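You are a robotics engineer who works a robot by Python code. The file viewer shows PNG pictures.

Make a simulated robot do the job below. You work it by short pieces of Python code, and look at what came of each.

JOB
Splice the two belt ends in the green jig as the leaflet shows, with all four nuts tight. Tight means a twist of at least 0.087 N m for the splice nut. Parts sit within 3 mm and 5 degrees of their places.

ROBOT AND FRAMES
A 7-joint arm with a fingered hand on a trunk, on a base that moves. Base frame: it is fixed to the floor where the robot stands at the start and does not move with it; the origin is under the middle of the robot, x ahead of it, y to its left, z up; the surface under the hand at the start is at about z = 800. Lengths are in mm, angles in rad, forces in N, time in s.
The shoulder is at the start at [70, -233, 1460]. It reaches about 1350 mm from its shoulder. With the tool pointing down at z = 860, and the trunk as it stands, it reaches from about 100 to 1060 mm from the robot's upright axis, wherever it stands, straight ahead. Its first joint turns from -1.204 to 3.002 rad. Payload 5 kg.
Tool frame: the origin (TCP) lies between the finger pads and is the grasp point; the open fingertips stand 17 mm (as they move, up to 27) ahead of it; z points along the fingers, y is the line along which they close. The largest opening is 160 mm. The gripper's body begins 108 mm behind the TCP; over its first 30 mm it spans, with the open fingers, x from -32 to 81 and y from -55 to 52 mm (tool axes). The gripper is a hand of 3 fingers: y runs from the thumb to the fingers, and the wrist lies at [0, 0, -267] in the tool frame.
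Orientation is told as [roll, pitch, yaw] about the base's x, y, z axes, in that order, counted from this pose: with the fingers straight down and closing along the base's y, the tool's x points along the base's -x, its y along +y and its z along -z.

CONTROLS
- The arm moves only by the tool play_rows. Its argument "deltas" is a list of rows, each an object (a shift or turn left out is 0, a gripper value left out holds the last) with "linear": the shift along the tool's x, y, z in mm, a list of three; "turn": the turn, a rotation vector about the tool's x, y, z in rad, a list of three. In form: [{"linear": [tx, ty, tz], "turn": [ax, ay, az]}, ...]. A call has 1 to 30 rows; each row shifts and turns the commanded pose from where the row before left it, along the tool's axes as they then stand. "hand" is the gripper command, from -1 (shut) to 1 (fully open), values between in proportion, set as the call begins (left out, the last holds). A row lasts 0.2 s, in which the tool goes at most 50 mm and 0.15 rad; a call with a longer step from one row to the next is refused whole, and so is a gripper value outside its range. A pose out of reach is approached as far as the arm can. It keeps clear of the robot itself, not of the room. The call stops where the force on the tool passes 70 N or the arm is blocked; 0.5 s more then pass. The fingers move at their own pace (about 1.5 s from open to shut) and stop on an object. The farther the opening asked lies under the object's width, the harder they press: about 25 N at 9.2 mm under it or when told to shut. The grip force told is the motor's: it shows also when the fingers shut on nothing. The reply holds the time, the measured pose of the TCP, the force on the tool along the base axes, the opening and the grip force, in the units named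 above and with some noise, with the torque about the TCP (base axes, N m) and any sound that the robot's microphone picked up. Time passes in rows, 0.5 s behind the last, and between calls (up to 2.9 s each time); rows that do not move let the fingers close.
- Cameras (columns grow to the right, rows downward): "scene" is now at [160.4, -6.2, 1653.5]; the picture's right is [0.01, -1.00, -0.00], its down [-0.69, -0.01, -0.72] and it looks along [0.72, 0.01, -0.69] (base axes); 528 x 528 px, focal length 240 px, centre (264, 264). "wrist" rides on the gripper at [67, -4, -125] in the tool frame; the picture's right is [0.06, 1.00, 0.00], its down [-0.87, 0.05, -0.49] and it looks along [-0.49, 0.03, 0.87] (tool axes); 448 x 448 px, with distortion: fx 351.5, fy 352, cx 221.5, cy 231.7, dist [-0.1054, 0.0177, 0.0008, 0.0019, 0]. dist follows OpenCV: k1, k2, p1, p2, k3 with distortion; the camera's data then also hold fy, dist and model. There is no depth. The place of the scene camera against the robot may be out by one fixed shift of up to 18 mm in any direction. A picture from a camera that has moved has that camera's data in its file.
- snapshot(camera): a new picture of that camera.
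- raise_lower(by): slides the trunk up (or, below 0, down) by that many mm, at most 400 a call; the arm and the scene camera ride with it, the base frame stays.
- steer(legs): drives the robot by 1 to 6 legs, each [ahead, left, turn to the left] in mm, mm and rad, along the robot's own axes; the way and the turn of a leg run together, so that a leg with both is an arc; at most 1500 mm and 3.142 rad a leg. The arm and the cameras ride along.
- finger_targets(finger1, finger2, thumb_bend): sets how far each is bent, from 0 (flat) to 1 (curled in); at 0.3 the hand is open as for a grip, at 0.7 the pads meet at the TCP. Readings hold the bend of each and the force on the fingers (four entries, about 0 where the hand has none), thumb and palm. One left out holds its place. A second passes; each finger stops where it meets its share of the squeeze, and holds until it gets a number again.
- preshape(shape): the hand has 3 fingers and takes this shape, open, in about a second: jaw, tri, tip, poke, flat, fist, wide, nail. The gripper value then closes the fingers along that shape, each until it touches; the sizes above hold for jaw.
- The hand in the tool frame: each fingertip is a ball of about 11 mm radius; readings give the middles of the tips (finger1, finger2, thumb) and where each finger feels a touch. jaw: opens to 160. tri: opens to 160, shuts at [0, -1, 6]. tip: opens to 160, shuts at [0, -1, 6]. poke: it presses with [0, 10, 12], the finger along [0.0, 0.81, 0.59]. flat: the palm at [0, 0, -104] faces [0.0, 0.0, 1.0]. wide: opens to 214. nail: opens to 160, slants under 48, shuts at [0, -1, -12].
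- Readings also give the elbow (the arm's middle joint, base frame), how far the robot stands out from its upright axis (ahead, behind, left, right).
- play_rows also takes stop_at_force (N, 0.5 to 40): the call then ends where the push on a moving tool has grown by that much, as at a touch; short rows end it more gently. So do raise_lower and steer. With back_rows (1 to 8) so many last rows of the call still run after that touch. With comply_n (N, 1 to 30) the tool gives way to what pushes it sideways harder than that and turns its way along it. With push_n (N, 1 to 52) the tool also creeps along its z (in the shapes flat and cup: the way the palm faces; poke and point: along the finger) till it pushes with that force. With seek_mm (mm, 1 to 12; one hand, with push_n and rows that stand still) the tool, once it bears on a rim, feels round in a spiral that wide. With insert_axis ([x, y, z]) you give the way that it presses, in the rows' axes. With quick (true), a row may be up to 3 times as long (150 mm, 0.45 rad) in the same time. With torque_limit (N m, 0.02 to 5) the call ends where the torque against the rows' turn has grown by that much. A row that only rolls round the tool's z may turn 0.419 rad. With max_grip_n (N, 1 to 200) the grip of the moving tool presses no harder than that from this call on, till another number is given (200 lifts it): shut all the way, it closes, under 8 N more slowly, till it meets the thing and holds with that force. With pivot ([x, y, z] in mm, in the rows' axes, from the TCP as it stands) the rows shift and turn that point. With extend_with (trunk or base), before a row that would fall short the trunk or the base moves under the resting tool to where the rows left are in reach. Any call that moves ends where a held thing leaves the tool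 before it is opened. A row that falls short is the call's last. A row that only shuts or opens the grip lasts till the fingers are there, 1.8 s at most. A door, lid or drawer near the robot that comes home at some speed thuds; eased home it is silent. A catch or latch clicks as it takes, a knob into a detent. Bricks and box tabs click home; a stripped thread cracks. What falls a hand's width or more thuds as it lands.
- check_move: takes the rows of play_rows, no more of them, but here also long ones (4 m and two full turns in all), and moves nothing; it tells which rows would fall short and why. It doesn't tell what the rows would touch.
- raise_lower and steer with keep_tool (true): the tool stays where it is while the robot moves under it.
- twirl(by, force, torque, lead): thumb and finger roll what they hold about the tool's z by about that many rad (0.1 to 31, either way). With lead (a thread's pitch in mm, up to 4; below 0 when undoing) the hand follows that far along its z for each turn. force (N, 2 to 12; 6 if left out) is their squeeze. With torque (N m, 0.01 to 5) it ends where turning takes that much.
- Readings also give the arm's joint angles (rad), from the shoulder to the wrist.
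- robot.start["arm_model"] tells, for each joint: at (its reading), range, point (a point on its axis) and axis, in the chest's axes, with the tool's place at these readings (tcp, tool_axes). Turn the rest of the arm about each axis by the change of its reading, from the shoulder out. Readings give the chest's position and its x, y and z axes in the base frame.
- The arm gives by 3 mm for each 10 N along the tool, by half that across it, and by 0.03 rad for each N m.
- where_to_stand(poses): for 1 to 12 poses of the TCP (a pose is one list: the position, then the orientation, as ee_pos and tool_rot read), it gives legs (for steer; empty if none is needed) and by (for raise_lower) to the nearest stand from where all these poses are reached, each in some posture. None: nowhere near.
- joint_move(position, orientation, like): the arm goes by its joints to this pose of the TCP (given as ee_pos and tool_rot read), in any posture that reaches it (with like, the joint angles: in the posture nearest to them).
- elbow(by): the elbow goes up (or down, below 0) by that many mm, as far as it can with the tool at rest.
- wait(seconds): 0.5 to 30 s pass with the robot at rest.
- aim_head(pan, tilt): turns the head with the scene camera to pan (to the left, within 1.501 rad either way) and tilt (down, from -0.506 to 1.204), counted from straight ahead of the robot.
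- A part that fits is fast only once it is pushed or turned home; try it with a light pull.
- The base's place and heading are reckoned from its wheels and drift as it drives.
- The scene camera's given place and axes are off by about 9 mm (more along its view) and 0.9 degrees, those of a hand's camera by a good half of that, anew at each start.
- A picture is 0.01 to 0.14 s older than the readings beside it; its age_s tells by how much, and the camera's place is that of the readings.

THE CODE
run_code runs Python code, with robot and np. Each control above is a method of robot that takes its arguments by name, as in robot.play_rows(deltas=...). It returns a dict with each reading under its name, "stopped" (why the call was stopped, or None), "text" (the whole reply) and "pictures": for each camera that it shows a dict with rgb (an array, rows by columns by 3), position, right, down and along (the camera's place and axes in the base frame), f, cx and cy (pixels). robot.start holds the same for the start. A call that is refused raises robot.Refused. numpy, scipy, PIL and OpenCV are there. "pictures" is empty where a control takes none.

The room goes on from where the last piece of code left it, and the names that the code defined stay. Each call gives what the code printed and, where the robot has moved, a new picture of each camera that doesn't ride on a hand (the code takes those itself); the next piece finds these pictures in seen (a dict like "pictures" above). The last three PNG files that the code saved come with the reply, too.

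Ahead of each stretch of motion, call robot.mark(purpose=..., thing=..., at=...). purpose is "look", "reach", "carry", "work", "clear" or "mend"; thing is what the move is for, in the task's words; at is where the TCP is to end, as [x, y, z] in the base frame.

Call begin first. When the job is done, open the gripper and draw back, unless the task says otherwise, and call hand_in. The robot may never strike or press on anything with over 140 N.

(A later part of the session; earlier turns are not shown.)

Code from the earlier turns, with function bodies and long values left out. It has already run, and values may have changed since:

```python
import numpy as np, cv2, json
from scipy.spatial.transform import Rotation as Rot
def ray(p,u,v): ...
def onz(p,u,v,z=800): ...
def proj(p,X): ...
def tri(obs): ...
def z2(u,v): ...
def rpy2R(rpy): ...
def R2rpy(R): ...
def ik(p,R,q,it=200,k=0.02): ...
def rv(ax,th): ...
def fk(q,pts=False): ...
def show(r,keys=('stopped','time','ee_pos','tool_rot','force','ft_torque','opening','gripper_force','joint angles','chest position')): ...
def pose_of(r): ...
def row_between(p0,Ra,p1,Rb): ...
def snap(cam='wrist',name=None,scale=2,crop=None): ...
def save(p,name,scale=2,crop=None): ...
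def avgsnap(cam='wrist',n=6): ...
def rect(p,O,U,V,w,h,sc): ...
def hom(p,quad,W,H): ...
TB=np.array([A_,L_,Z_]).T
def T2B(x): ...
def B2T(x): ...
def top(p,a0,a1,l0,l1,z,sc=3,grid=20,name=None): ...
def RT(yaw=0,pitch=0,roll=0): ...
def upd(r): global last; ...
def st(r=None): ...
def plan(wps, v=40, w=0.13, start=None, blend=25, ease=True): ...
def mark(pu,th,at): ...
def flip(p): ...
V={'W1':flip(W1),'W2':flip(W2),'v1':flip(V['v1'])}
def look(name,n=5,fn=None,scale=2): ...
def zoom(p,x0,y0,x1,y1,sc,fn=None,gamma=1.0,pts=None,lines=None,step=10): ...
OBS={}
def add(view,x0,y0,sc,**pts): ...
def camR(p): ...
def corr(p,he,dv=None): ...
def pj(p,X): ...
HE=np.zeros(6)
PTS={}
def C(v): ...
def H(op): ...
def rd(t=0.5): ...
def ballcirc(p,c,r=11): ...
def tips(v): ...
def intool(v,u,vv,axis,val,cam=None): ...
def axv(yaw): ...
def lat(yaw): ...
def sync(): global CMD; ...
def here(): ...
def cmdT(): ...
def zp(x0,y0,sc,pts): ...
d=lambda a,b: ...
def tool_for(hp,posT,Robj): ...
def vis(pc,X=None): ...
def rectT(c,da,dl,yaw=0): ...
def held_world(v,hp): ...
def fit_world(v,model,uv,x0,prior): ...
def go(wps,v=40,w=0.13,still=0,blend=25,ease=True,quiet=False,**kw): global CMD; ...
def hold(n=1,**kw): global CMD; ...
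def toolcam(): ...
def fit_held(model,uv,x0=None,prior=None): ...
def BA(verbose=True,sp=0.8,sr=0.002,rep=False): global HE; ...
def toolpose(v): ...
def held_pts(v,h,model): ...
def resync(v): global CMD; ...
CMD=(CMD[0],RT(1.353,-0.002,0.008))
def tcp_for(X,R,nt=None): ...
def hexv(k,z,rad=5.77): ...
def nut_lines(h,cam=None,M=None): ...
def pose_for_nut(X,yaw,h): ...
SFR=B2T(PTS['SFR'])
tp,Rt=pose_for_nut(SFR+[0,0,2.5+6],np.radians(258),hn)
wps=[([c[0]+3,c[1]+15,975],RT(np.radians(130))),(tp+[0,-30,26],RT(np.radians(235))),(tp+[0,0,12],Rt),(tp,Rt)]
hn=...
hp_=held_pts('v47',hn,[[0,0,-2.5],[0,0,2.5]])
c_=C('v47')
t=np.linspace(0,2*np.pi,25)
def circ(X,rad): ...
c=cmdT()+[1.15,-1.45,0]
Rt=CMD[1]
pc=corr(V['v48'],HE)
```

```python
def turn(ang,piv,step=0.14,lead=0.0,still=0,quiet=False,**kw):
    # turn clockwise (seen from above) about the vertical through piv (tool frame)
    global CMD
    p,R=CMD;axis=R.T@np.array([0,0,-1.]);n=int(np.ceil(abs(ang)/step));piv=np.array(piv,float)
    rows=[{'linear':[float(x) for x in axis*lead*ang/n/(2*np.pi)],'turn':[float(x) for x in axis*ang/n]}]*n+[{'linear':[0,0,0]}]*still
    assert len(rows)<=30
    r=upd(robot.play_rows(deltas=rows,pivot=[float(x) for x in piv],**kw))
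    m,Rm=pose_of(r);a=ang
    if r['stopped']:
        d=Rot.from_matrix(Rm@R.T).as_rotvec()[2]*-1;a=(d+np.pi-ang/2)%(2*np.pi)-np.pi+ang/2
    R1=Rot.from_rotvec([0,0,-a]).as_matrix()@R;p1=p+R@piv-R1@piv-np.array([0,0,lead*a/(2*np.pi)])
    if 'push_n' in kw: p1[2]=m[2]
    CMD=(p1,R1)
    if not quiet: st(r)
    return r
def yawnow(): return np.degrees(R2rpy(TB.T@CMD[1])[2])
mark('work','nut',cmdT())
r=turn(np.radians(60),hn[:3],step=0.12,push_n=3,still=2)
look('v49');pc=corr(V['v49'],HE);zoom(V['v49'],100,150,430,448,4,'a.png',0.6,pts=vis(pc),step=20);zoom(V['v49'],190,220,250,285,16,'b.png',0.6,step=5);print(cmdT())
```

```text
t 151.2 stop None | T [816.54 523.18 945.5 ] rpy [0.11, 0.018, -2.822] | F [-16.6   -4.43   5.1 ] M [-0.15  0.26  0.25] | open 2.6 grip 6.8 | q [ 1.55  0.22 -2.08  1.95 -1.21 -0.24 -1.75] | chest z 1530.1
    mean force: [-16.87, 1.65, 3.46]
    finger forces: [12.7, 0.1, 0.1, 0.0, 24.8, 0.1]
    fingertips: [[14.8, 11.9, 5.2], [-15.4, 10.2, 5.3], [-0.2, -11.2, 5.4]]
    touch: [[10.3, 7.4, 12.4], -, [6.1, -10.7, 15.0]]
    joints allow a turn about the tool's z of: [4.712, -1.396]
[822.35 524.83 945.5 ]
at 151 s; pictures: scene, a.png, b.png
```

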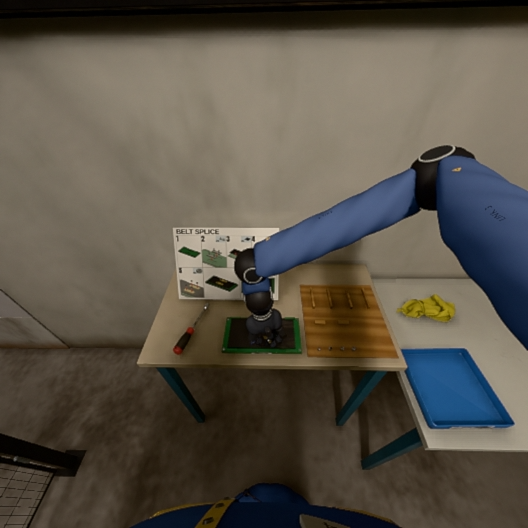

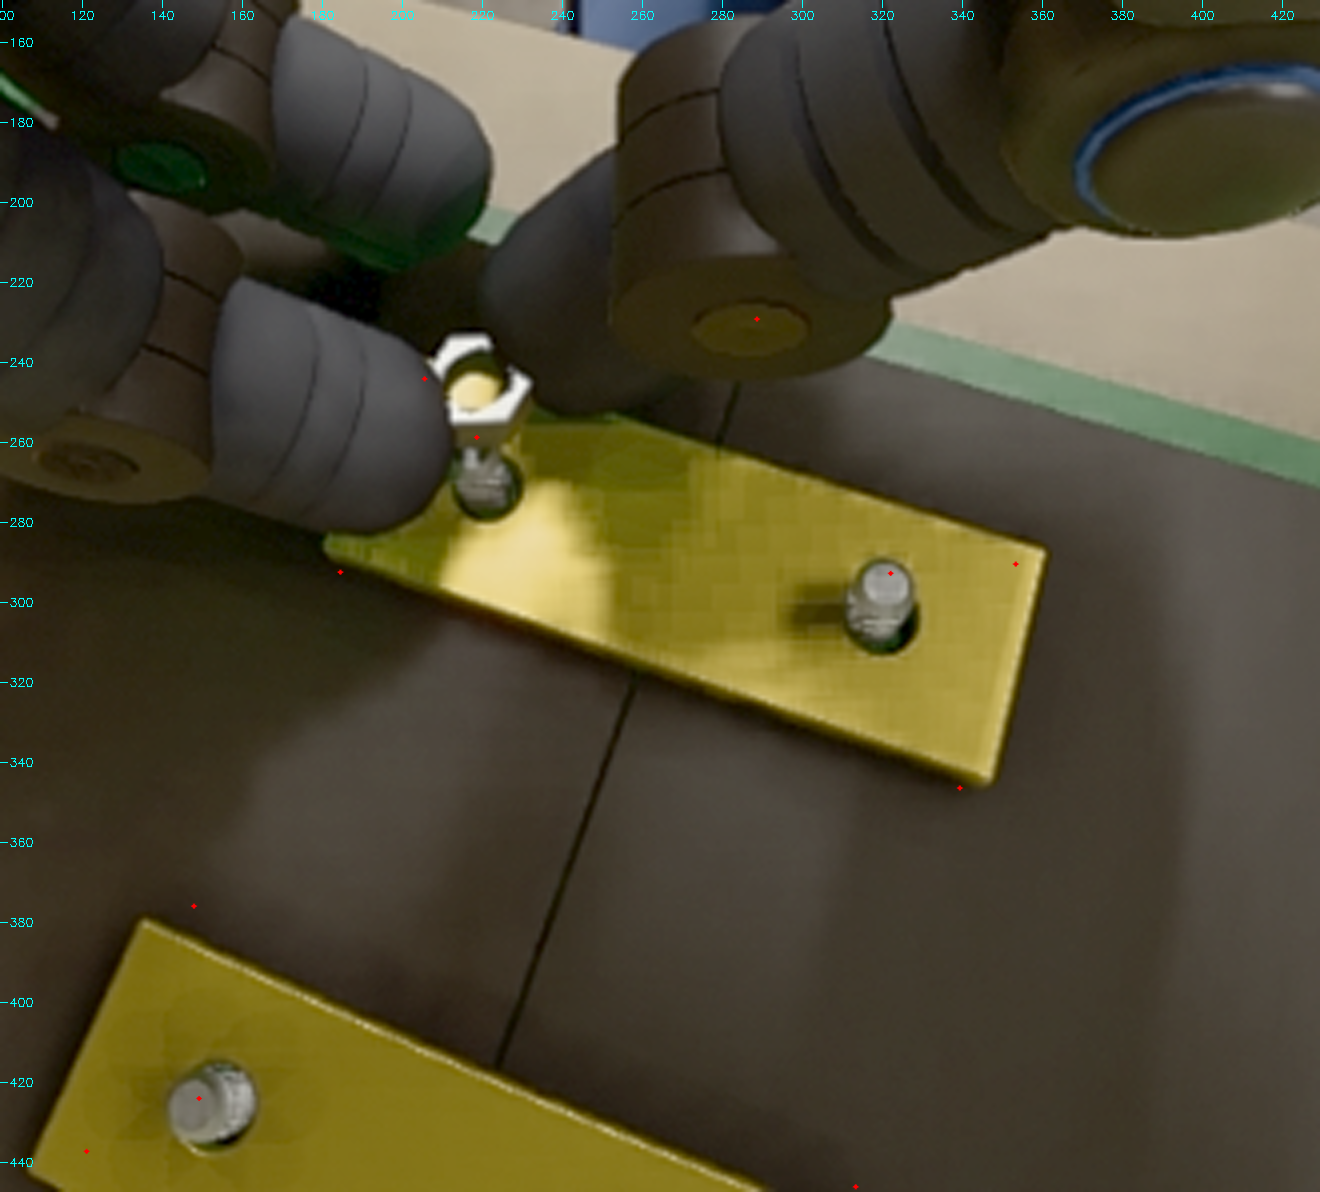

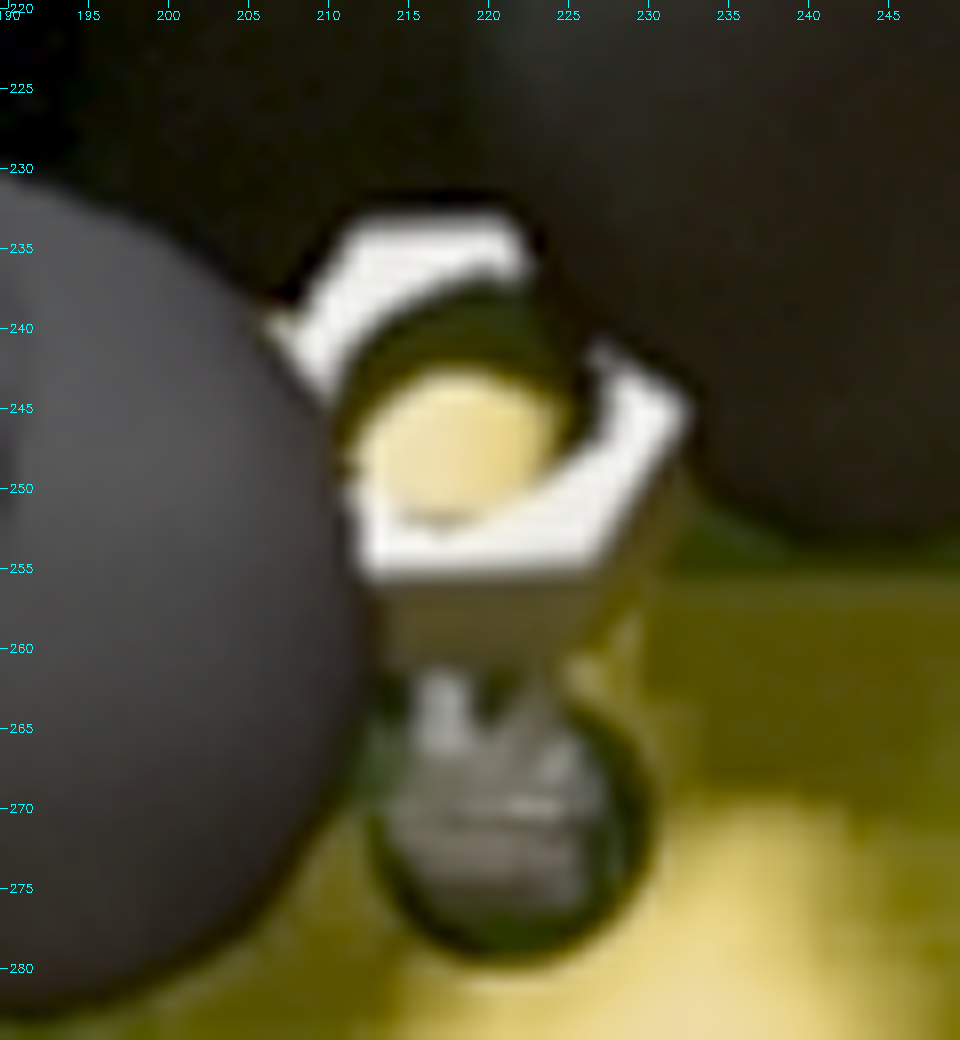

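```python
mark('mend','nut',[830,519.5,953])
c=cmdT();Rt=CMD[1]
r=go([(c+[-3,0,1.5],Rt),(c+[-3,0,9],Rt)],v=3,blend=1,ease=False)
look('v50',n=3);zoom(V['v50'],190,220,250,285,16,'b.png',0.6,step=5);print(cmdT())
```

```text
t 152.3 stop None | T [817.52 525.69 953.3 ] rpy [0.109, 0.025, -2.829] | F [-3.41 -0.32 -0.5 ] M [-0.01  0.07  0.05] | open 1.3 grip 6.5 | q [ 1.56  0.22 -2.07  1.96 -1.22 -0.24 -1.73] | chest z 1530.4
    finger forces: [5.2, 0.1, 0.0, 0.1, 9.2, 0.0]
    fingertips: [[15.1, 13.2, 7.0], [-15.4, 10.2, 5.3], [0.1, -10.9, 4.6]]
    touch: [[10.4, 5.6, 6.6], -, [6.1, -7.3, 10.7]]
    joints allow a turn about the tool's z of: [4.712, -1.396]
[819.35 524.83 954.5 ]
at 152 s; pictures: scene, b.png
```

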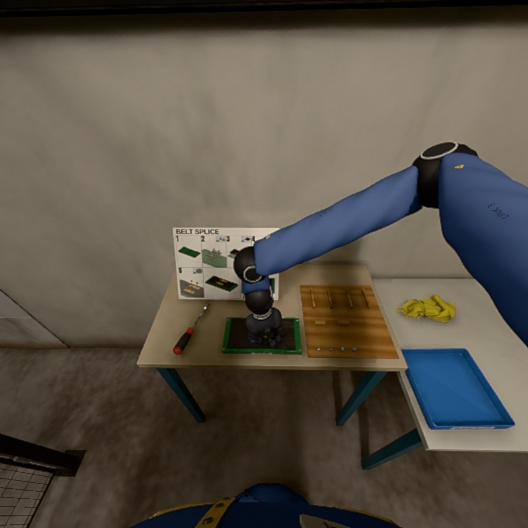

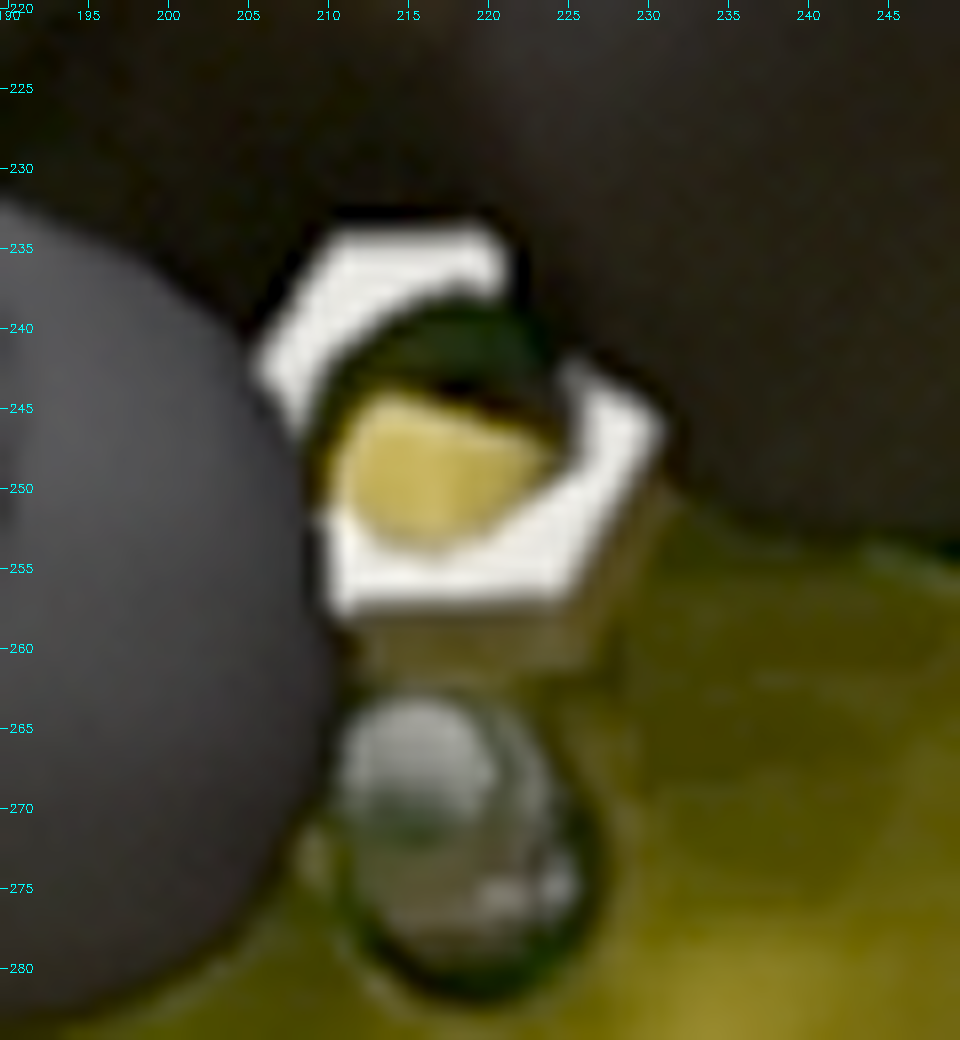

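```python
rd();look('v50');pc=corr(V['v50'],HE);zoom(V['v50'],100,150,430,448,4,'a.png',0.6,pts=vis(pc),step=20);
```

```text
t 152.8 stop None | T [817.46 525.56 953.3 ] rpy [0.109, 0.028, -2.829] | F [-3.24  1.24 -0.4 ] M [-0.01  0.09  0.04] | open 1.2 grip 7.0 | q [ 1.56  0.22 -2.07  1.96 -1.21 -0.24 -1.73] | chest z 1530.4
    mean force: [-3.75, 1.62, -1.12]
    finger forces: [5.2, 0.0, 0.0, 0.1, 9.0, 0.0]
    fingertips: [[15.1, 13.2, 7.0], [-15.4, 10.2, 5.3], [0.1, -10.9, 4.6]]
    touch: [[10.9, 6.2, 7.0], -, [5.9, -7.0, 10.7]]
at 153 s; pictures: scene, a.png
```

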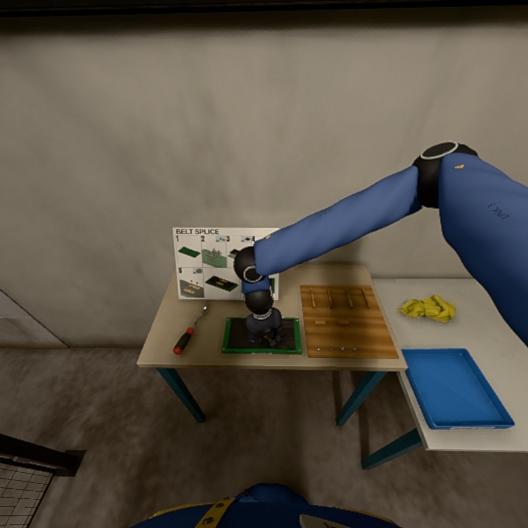

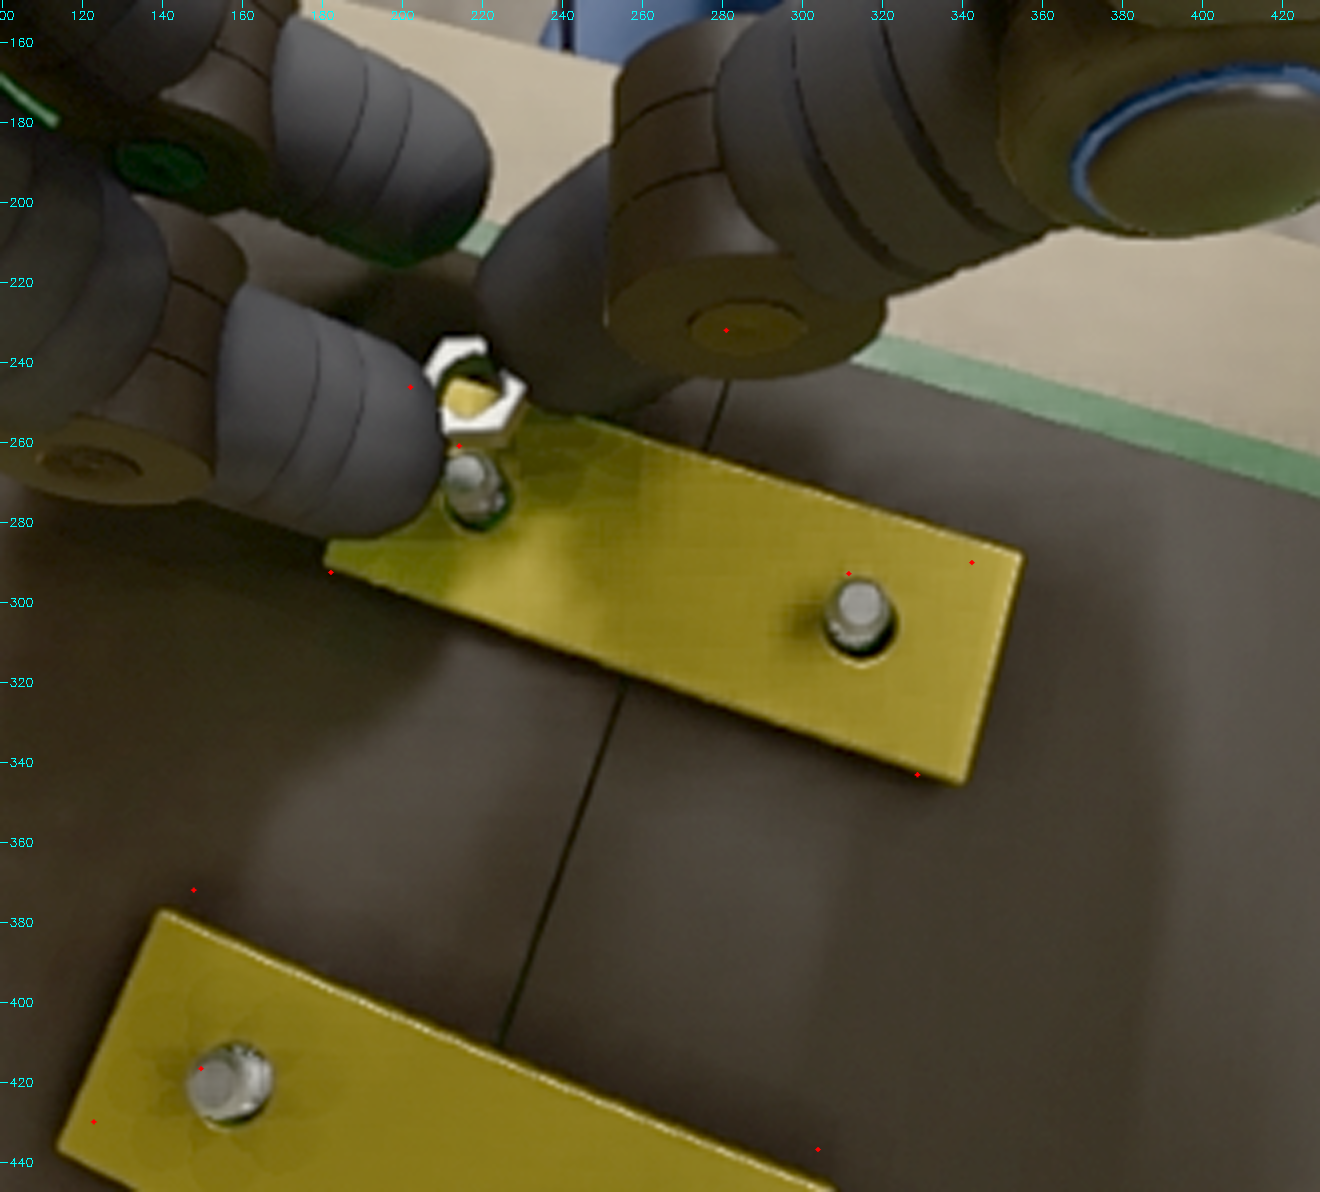

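```python
c=cmdT()
r=go([(c+[-1.5,0,-4],Rt),(c+[-5,0,-4],Rt),(c+[-5.5,0,4],Rt)],v=2.5,blend=1,ease=False,still=1)
look('v51');pc=corr(V['v51'],HE);zoom(V['v51'],100,150,430,448,4,'a.png',0.6,pts=vis(pc),step=20);zoom(V['v51'],190,220,250,285,16,'b.png',0.6,step=5);
```

```text
t 154.7 stop None | T [814.43 524.53 958.2 ] rpy [0.111, 0.031, -2.827] | F [ 0.38 -0.71 -0.8 ] M [-0.01  0.04 -0.02] | open 1.9 grip 6.6 | q [ 1.57  0.22 -2.07  1.98 -1.22 -0.25 -1.72] | chest z 1530.4
    finger forces: [5.8, 0.0, 0.1, 0.0, 5.9, 0.0]
    fingertips: [[14.8, 12.1, 6.0], [-15.4, 10.2, 5.3], [-0.3, -10.9, 5.3]]
    touch: [[10.5, 5.8, 6.1], -, [5.7, -3.1, 4.6]]
    joints allow a turn about the tool's z of: [4.712, -1.396]
at 155 s; pictures: scene, a.png, b.png
```

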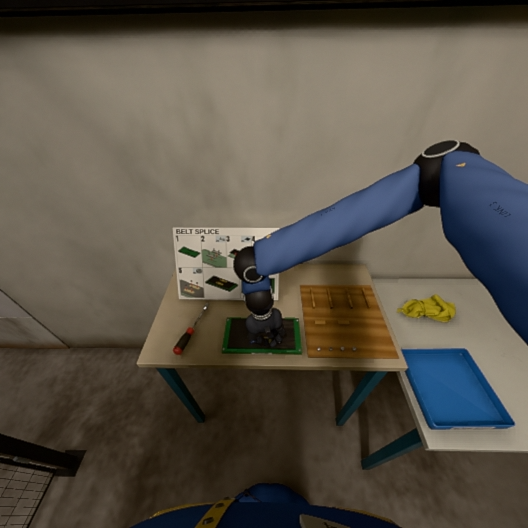

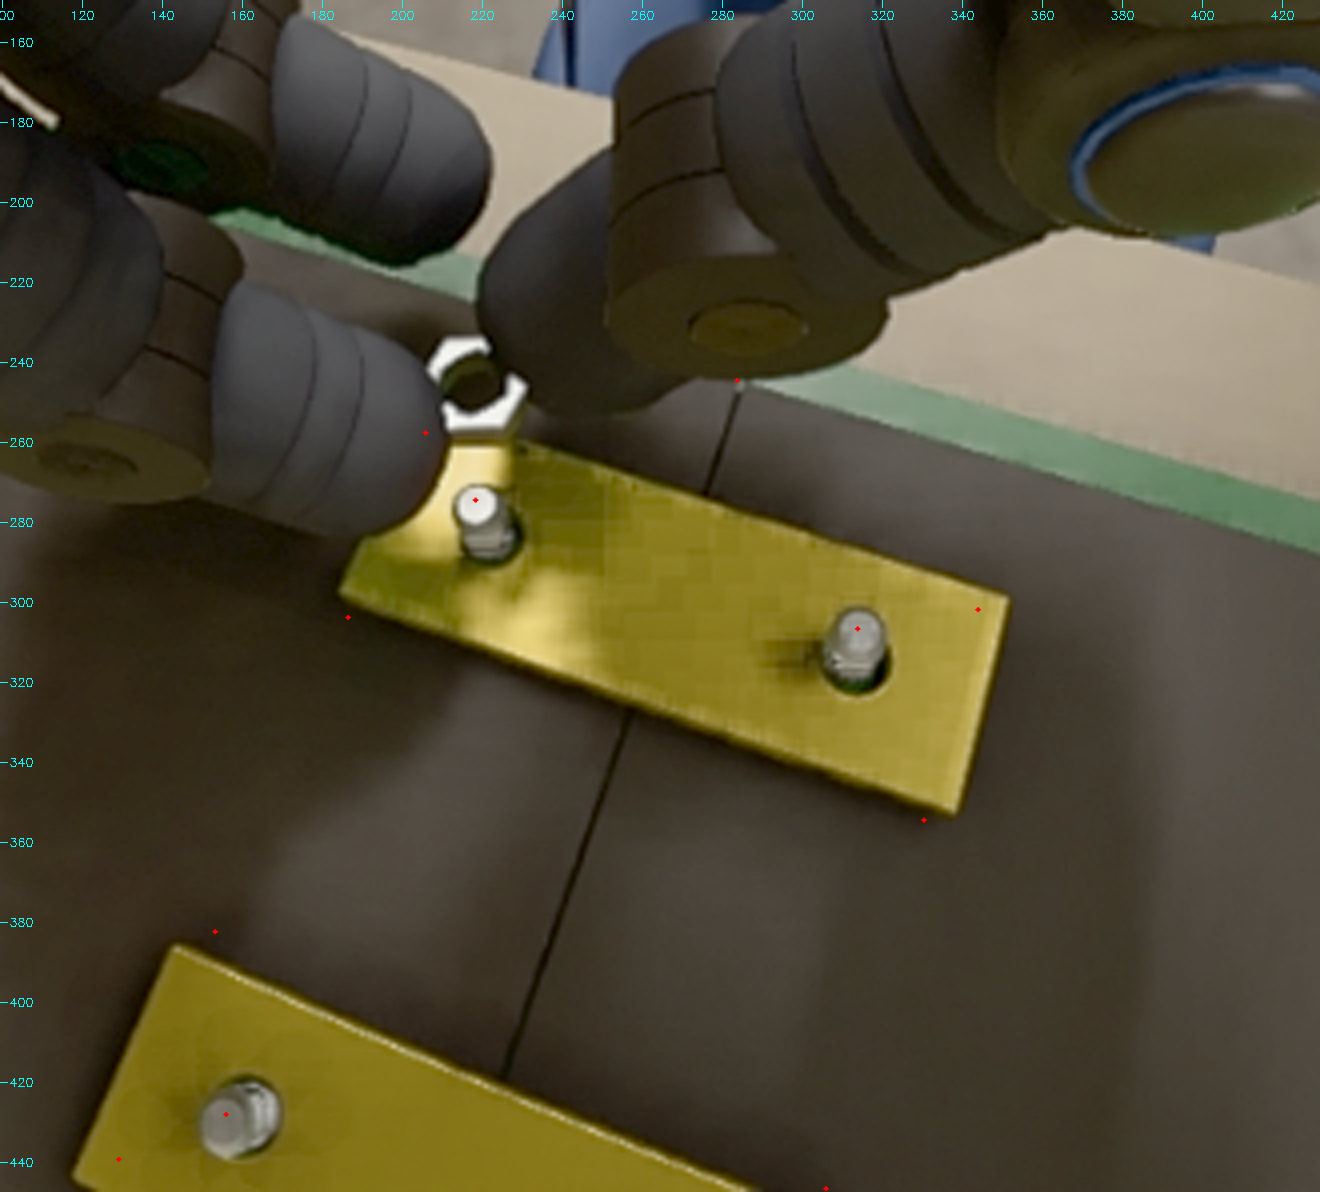

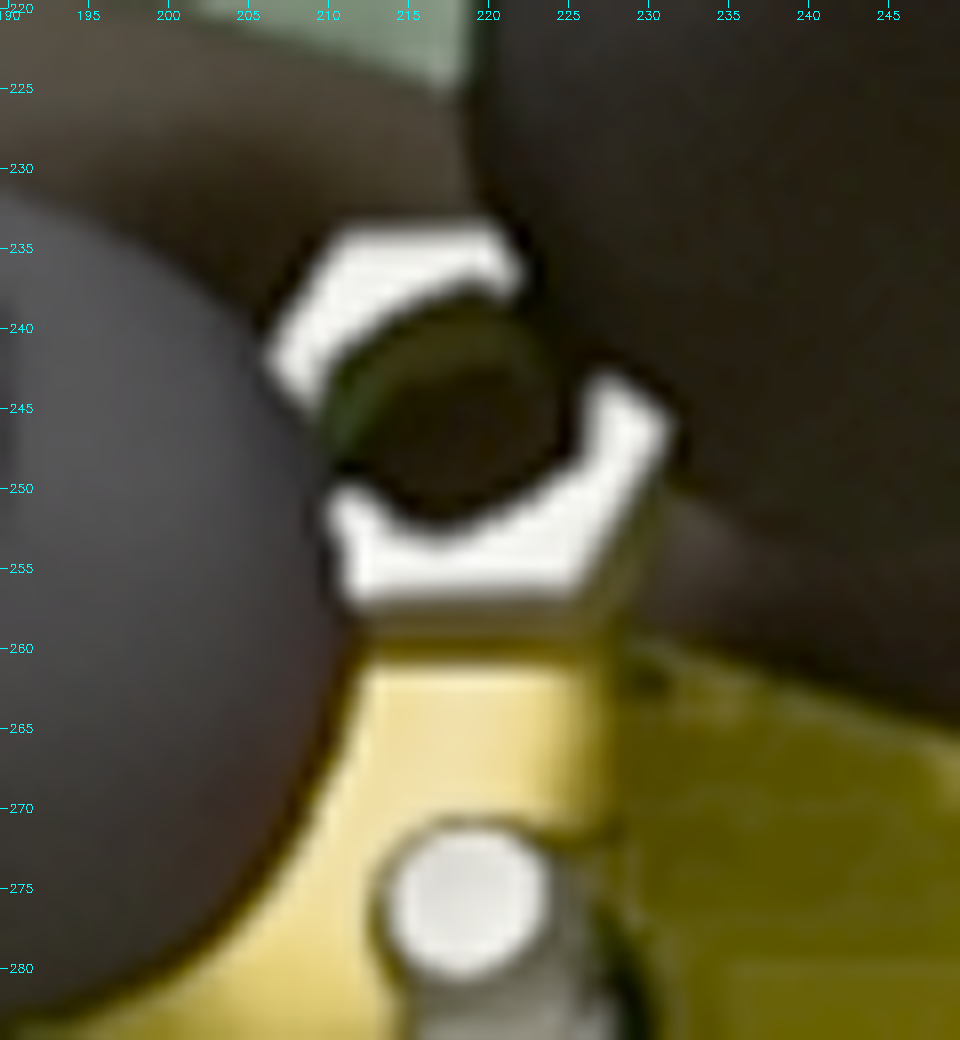

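```python
add('v51',100,150,4,SFR=(478,504),SFL=(859,627),SBL=(222,1125),B1F=(738,391))
BA(verbose=('S',),rep=('v51',));resync('v51')
hn=fit_held([hexv(1,-2.5),hexv(5,-2.5),hexv(4,-2.5),hexv(4,2.5),hexv(5,2.5),hexv(3,-2.5),[0,0,-2.5]],[(211.0,233.8),(211.2,257.3),(225.3,256.4),(226.3,260.6),(212.5,261.2),(232.3,244.9),(218.1,245.1)],x0=hn,prior=[3,3,0.5,.1,.1,.3])
mark('carry','nut',[830,519.5,947])
Rt=RT(np.radians(268));SFR=B2T(PTS['SFR'])
bot=hn[:3]+Rot.from_rotvec(hn[3:]).apply([0,0,2.5])
tp=tcp_for(SFR+[0,0,3.5],Rt,bot);print(tp,bot)
r=go([(tp+[0,0,5],Rt),(tp,Rt)],v=8,w=0.14,blend=2,still=1)
look('v52');pc=corr(V['v52'],HE);zoom(V['v52'],0,150,330,448,4,'a.png',0.6,pts=vis(pc),step=20);zoom(V['v52'],190,220,250,285,16,'b.png',0.6,step=5);
```

```text
W2 dv [-0.05 -0.68  0.6 ] [ 1.  -0.6  0.8] [('b2FL', [0.9, 0.1])]
v19 dv [ 1.12 -0.01  0.62] [ 0.1 -0.5 -0.1] [('pFBR', [1.1, 0.0])]
v20 dv [-0.34  0.07  0.95] [-2.4  0.7  0.1] [('eB1', [1.1, -0.1])]
v26 dv [ 0.05 -0.04 -0.85] [ 1.   0.7 -1.1] [('b2FL', [-0.1, 1.7])]
v3 dv [ 0.6   0.48 -0.51] [-0.5 -0.7 -1.1] [('k2BR', [1.0, 0.1])]
v32 dv [-0.83  1.32  0.43] [ 0.5 -0.2  0.8] [('k2FR', [2.6, -0.0])]
v43 dv [-0.85  0.4   0.56] [-0.5  0.5  0.9] [('k1BR', [0.7, -1.3])]
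v47 dv [-0.37  0.32  0.25] [ 0.6 -0.4  0.8] [('B1B', [-2.1, 0.3])]
v51 dv [ 0.14 -0.16  0.91] [-0.7  0.8 -1.1] [('B1F', [0.0, -1.8]), ('SBL', [109.1, 46.4])]
HE [1.6  0.75 0.72] [-4.93  4.35  0.87]
SBL [894.24 570.39 937.42]; SBR [894.02 528.17 937.7 ]; SFL [830.28 569.84 937.93]; SFR [830.26 527.9  937.66]
cmd [813.85 524.83 958.5 ] [0.105, 0.029, -2.826] seen [814.41 525.38 959.18] [0.111, 0.03, -2.828]
held [8.31 0.52 7.7 ] [0.0841, -0.0664, -0.0691] res [-0.01  0.02 -0.34 -0.03  0.14  0.31  0.16  0.08 -0.17  0.01  0.21 -0.4   0.   -0.01]
[829.66 519.78 951.35] [ 8.13  0.32 10.19]
t 157.6 stop None | T [830.34 518.87 949.4 ] rpy [0.002, -0.002, -1.613] | F [ 0.23 -0.34 -0.7 ] M [0.02 0.02 0.04] | open 1.2 grip 7.3 | q [ 1.71  0.2  -2.28  1.96 -0.89 -0.12 -3.  ] | chest z 1531.2
    finger forces: [6.8, 0.0, 0.0, 0.0, 6.9, 0.0]
    fingertips: [[14.8, 12.1, 6.0], [-15.4, 10.2, 5.3], [-0.3, -10.9, 5.3]]
    touch: [[10.8, 6.3, 6.4], -, [5.2, -3.4, 5.4]]
    joints allow a turn about the tool's z of: [6.109, 0.0]
at 158 s; pictures: scene, a.png, b.png
```

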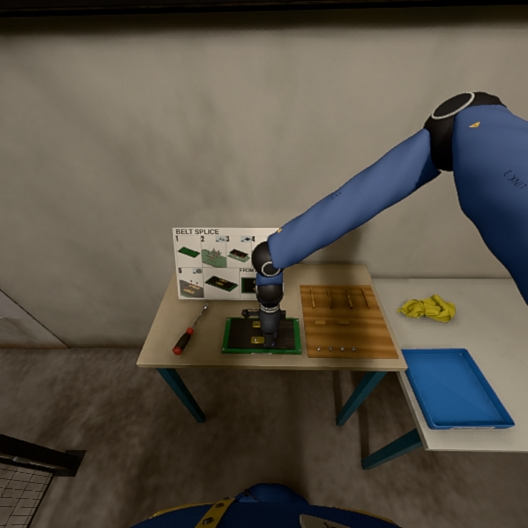

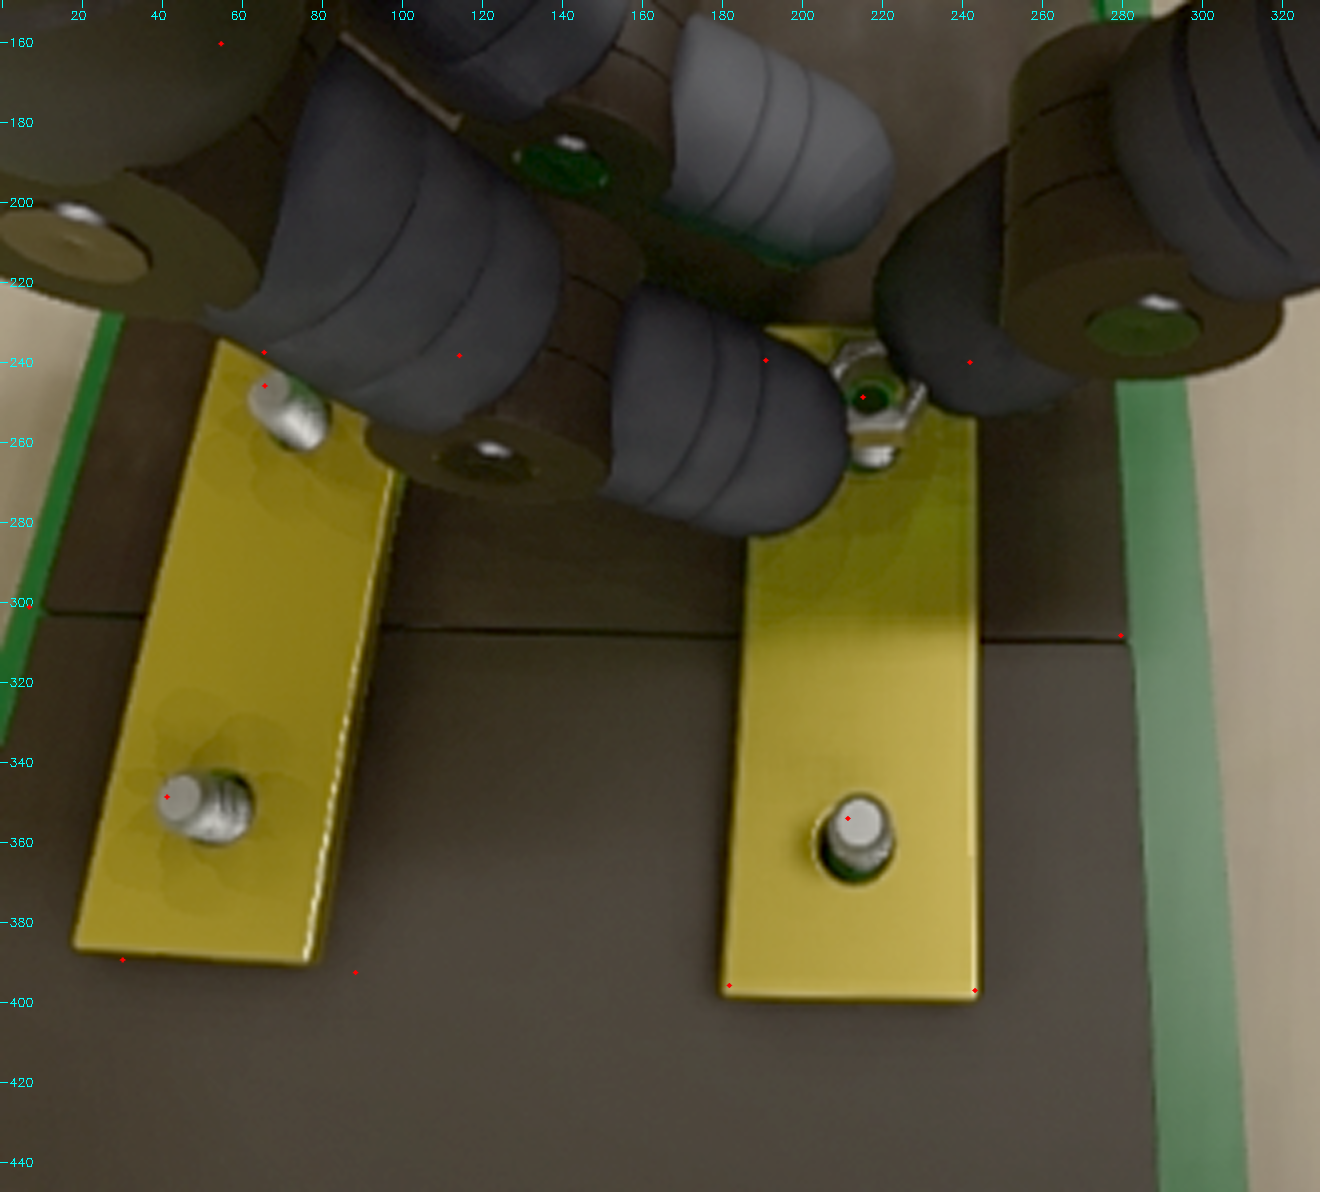

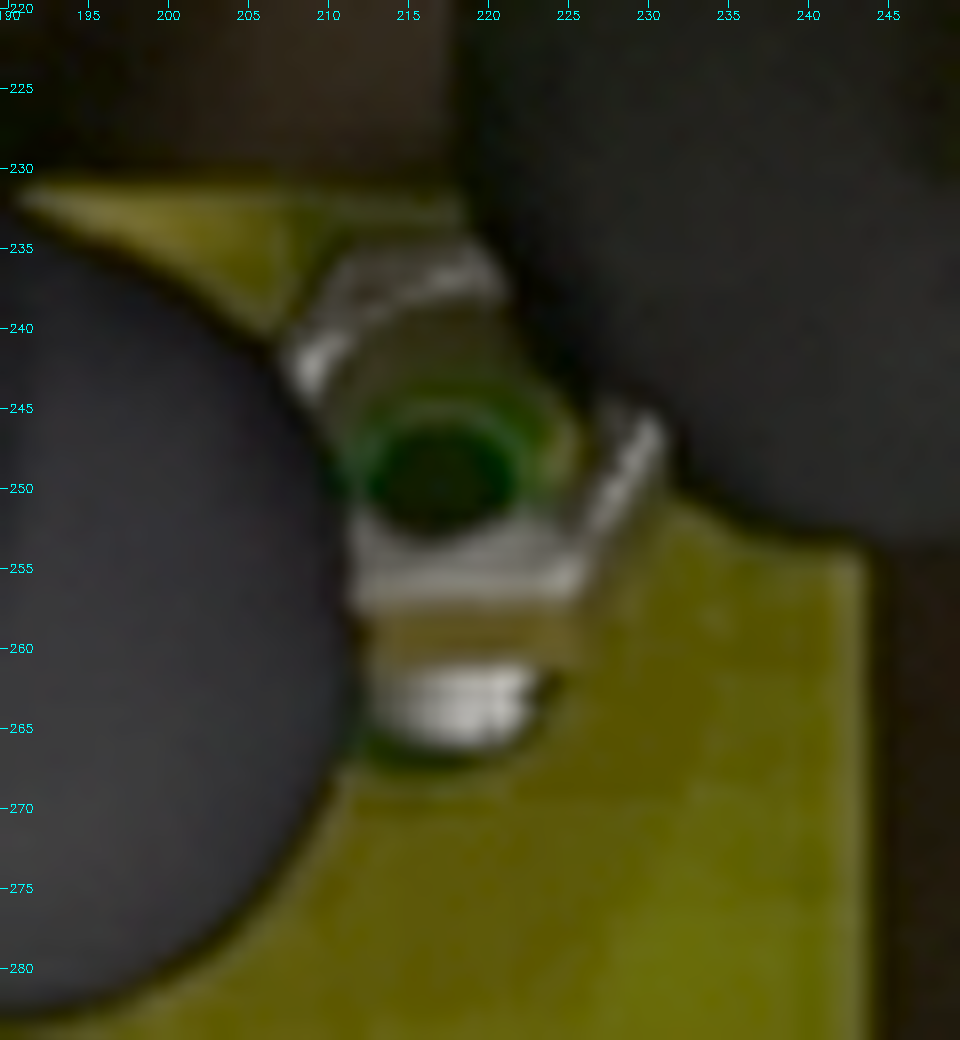

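```python
OBS[('v51','SBR')]=OBS.pop(('v51','SBL'));OBS.pop(('v51','B1F'));OBS.pop(('v47','B1B'))
for k in [('v32','k2FR'),('v26','b2FL'),('v43','k1BR'),('v3','k2BR'),('v20','eB1'),('v19','pFBR'),('W2','b2FL')]: OBS.pop(k,None)
add('v52',0,150,4,SFL=(859,821),SBL=(181,796),SBR=(270,389),B1F=(1128,638))
OBS[('v52','SFR')]=np.array([217.0,250.2])
BA(verbose=('S',),rep=('v52',))
hp_=held_pts('v52',hn,[[0,0,-2.5],[0,0,2.5]]);print(hp_,B2T(PTS['SFR']),cmdT(),B2T(toolpose('v52')[0]))
dd=(B2T(PTS['SFR'])-hp_[1]);print(dd)
assert np.abs(dd[:2]).max()<2.5
c=cmdT()+[dd[0],dd[1],0]
r=go([(c+[0,0,-0.3],Rt),(c+[0,0,-7],Rt)],v=0.8,blend=0.2,ease=False,stop_at_force=3)
look('v53');pc=corr(V['v53'],HE);zoom(V['v53'],0,150,330,448,4,'a.png',0.6,pts=vis(pc),step=20);zoom(V['v53'],190,220,250,285,16,'b.png',0.6,step=5);print(cmdT())
```

```text
v51 dv [-0.49 -0.19 -1.05] [-0.3  0.8 -1.1] [('SFL', [0.2, 1.2])]
v52 dv [ 0.76 -0.05  0.84] [ 0.3 -0.3  0.1] [('SBR', [1.1, 0.0])]
HE [1.55 0.77 0.79] [-4.75  4.47  0.61]
SBL [894.14 570.34 937.53]; SBR [894.02 528.22 937.74]; SFL [830.22 569.87 937.92]; SFR [830.21 528.   937.55]
[[829.74 528.99 944.68]
 [829.33 528.66 939.71]] [830.21 528.   937.55] [829.66 519.78 951.35] [828.65 520.55 949.91]
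[ 0.88 -0.67 -2.16]
t 159.5 stop stopped in row 7: the force on the tool changed by as much as was asked; the commanded pose now lies on the row's line, as far along as the tool got | T [828.06 518.12 947.1 ] rpy [0.002, -0.002, -1.613] | F [-0.38  0.71  1.4 ] M [0.01 0.   0.01] | open 1.5 grip 7.0 | q [ 1.71  0.2  -2.29  1.96 -0.88 -0.12 -2.99] | chest z 1528.4
    finger forces: [8.3, 0.0, 0.1, 0.0, 7.3, 0.0]
    fingertips: [[14.8, 12.1, 6.0], [-15.4, 10.2, 5.3], [-0.3, -10.9, 5.3]]
    touch: [[11.4, 6.6, 6.8], -, [4.5, -2.9, 5.9]]
    joints allow a turn about the tool's z of: [6.109, 0.0]
    stopped in row 7: the force on the tool changed by as much as was asked; the commanded pose now lies on the row's line, as far along as the tool got
[830.54 519.12 947.1 ]
at 160 s; pictures: scene, a.png, b.png
```

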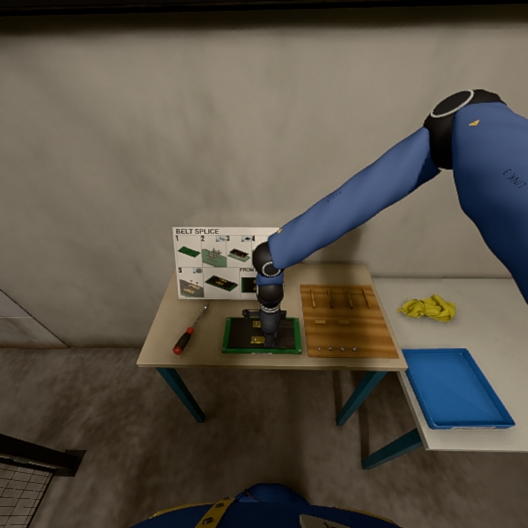

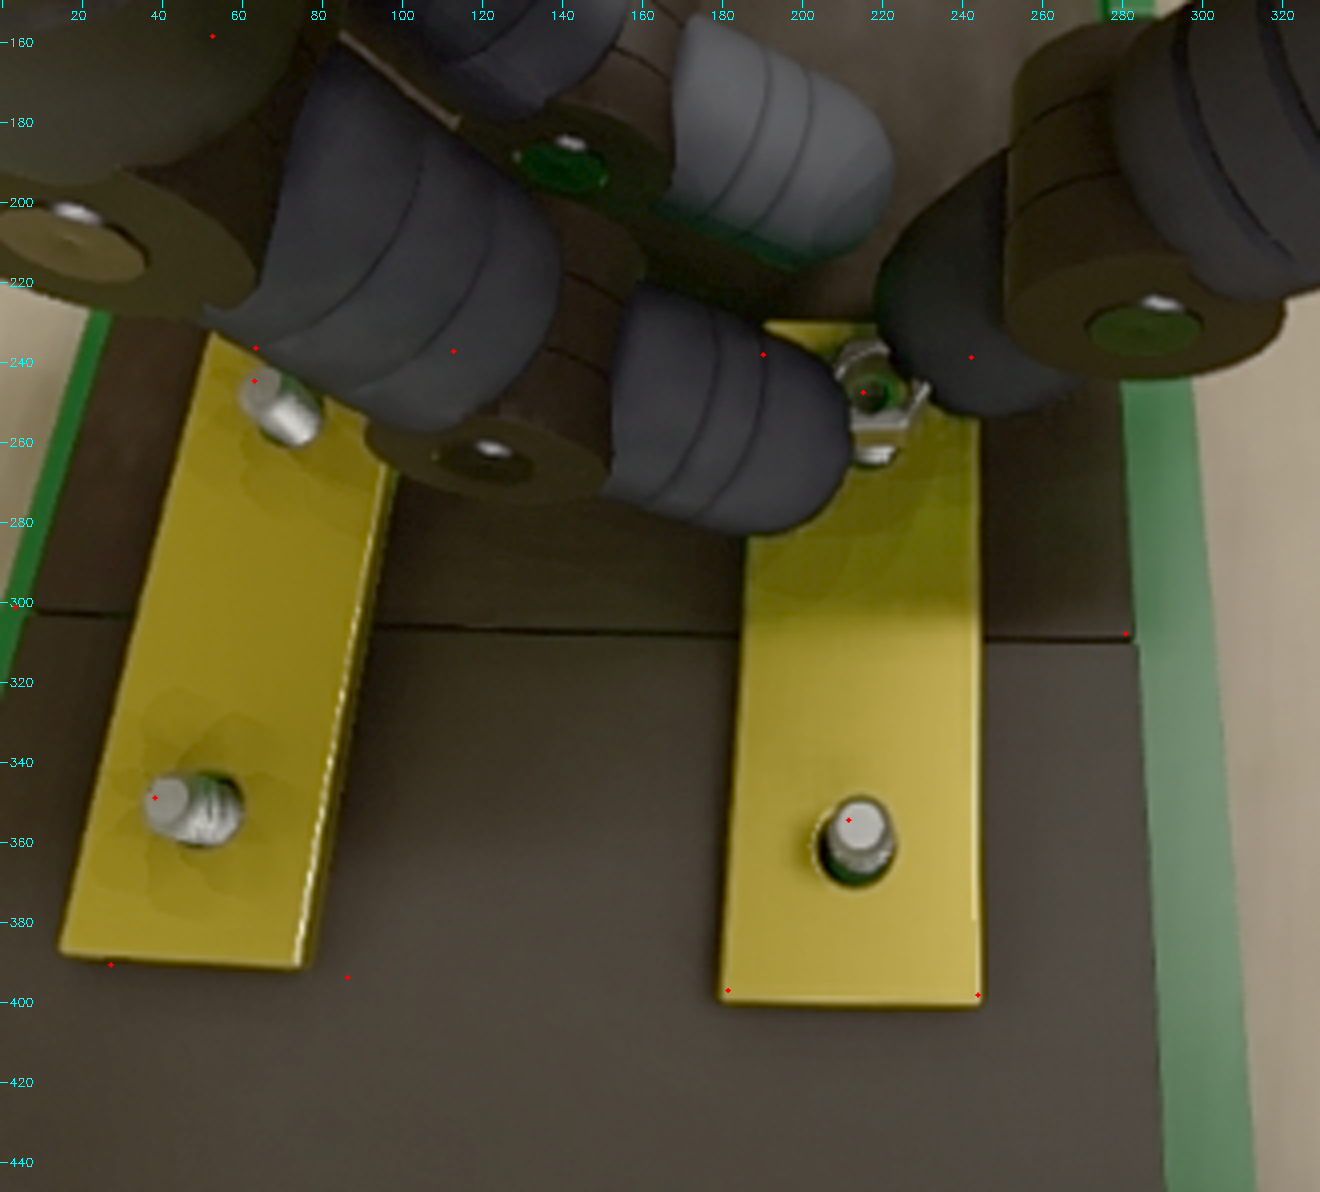

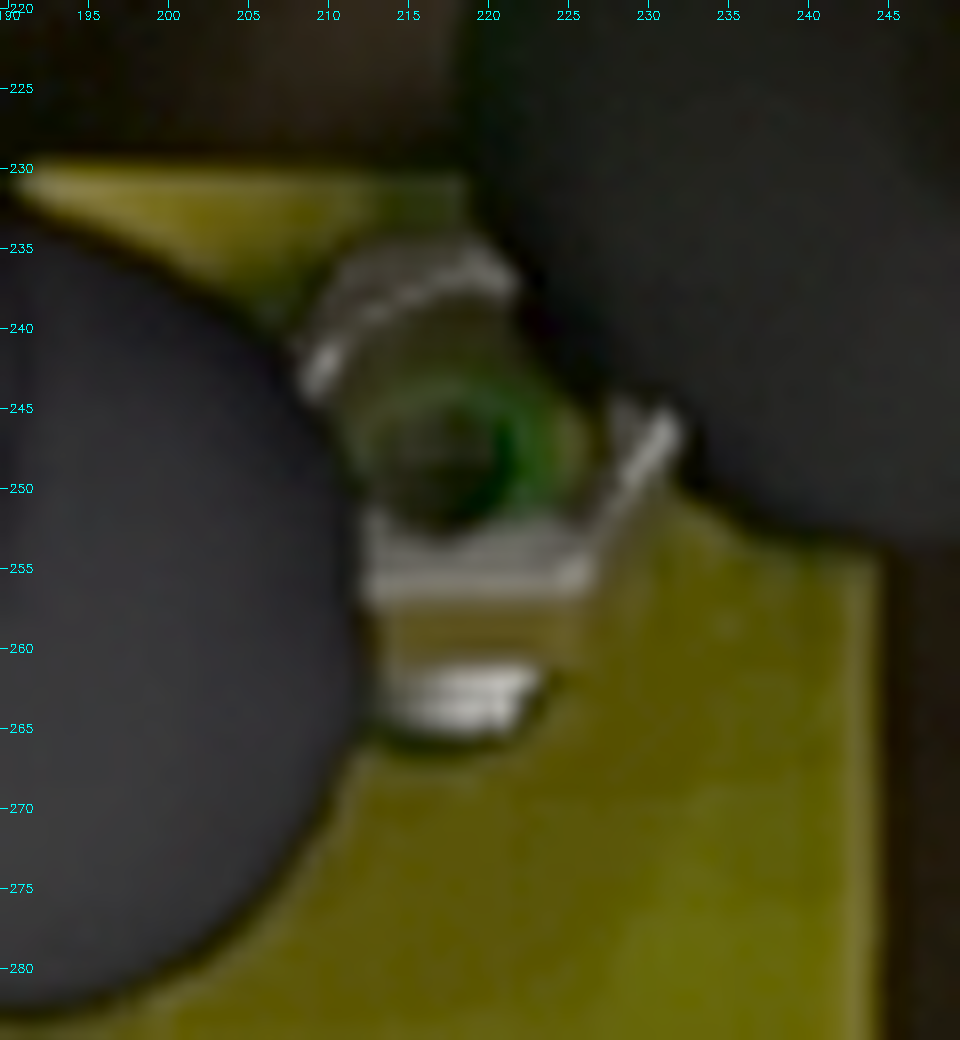

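```python
c=cmdT()
r=go([(c+[1.0,-0.1,0],Rt)],v=0.5,ease=False,still=3,push_n=2.5)
look('v54');pc=corr(V['v54'],HE);zoom(V['v54'],0,150,330,448,4,'a.png',0.6,pts=vis(pc),step=20);zoom(V['v54'],190,220,250,285,16,'b.png',0.6,step=5);print(cmdT())
```

```text
t 160.9 stop None | T [828.28 518.09 946.9 ] rpy [0.004, -0.002, -1.613] | F [ 0.01 -1.17  1.2 ] M [ 0.04 -0.02  0.06] | open 1.8 grip 7.1 | q [ 1.71  0.2  -2.29  1.96 -0.88 -0.12 -3.  ] | chest z 1528.4
    mean force: [-0.12, -0.23, 2.46]
    finger forces: [9.0, 0.0, 0.0, 0.1, 7.5, 0.0]
    fingertips: [[14.8, 12.1, 6.0], [-15.4, 10.2, 5.3], [-0.3, -10.9, 5.3]]
    touch: [[10.8, 5.3, 7.5], -, [5.4, -3.1, 4.7]]
    joints allow a turn about the tool's z of: [6.109, 0.0]
[831.54 519.02 946.9 ]
at 161 s; pictures: scene, a.png, b.png
```

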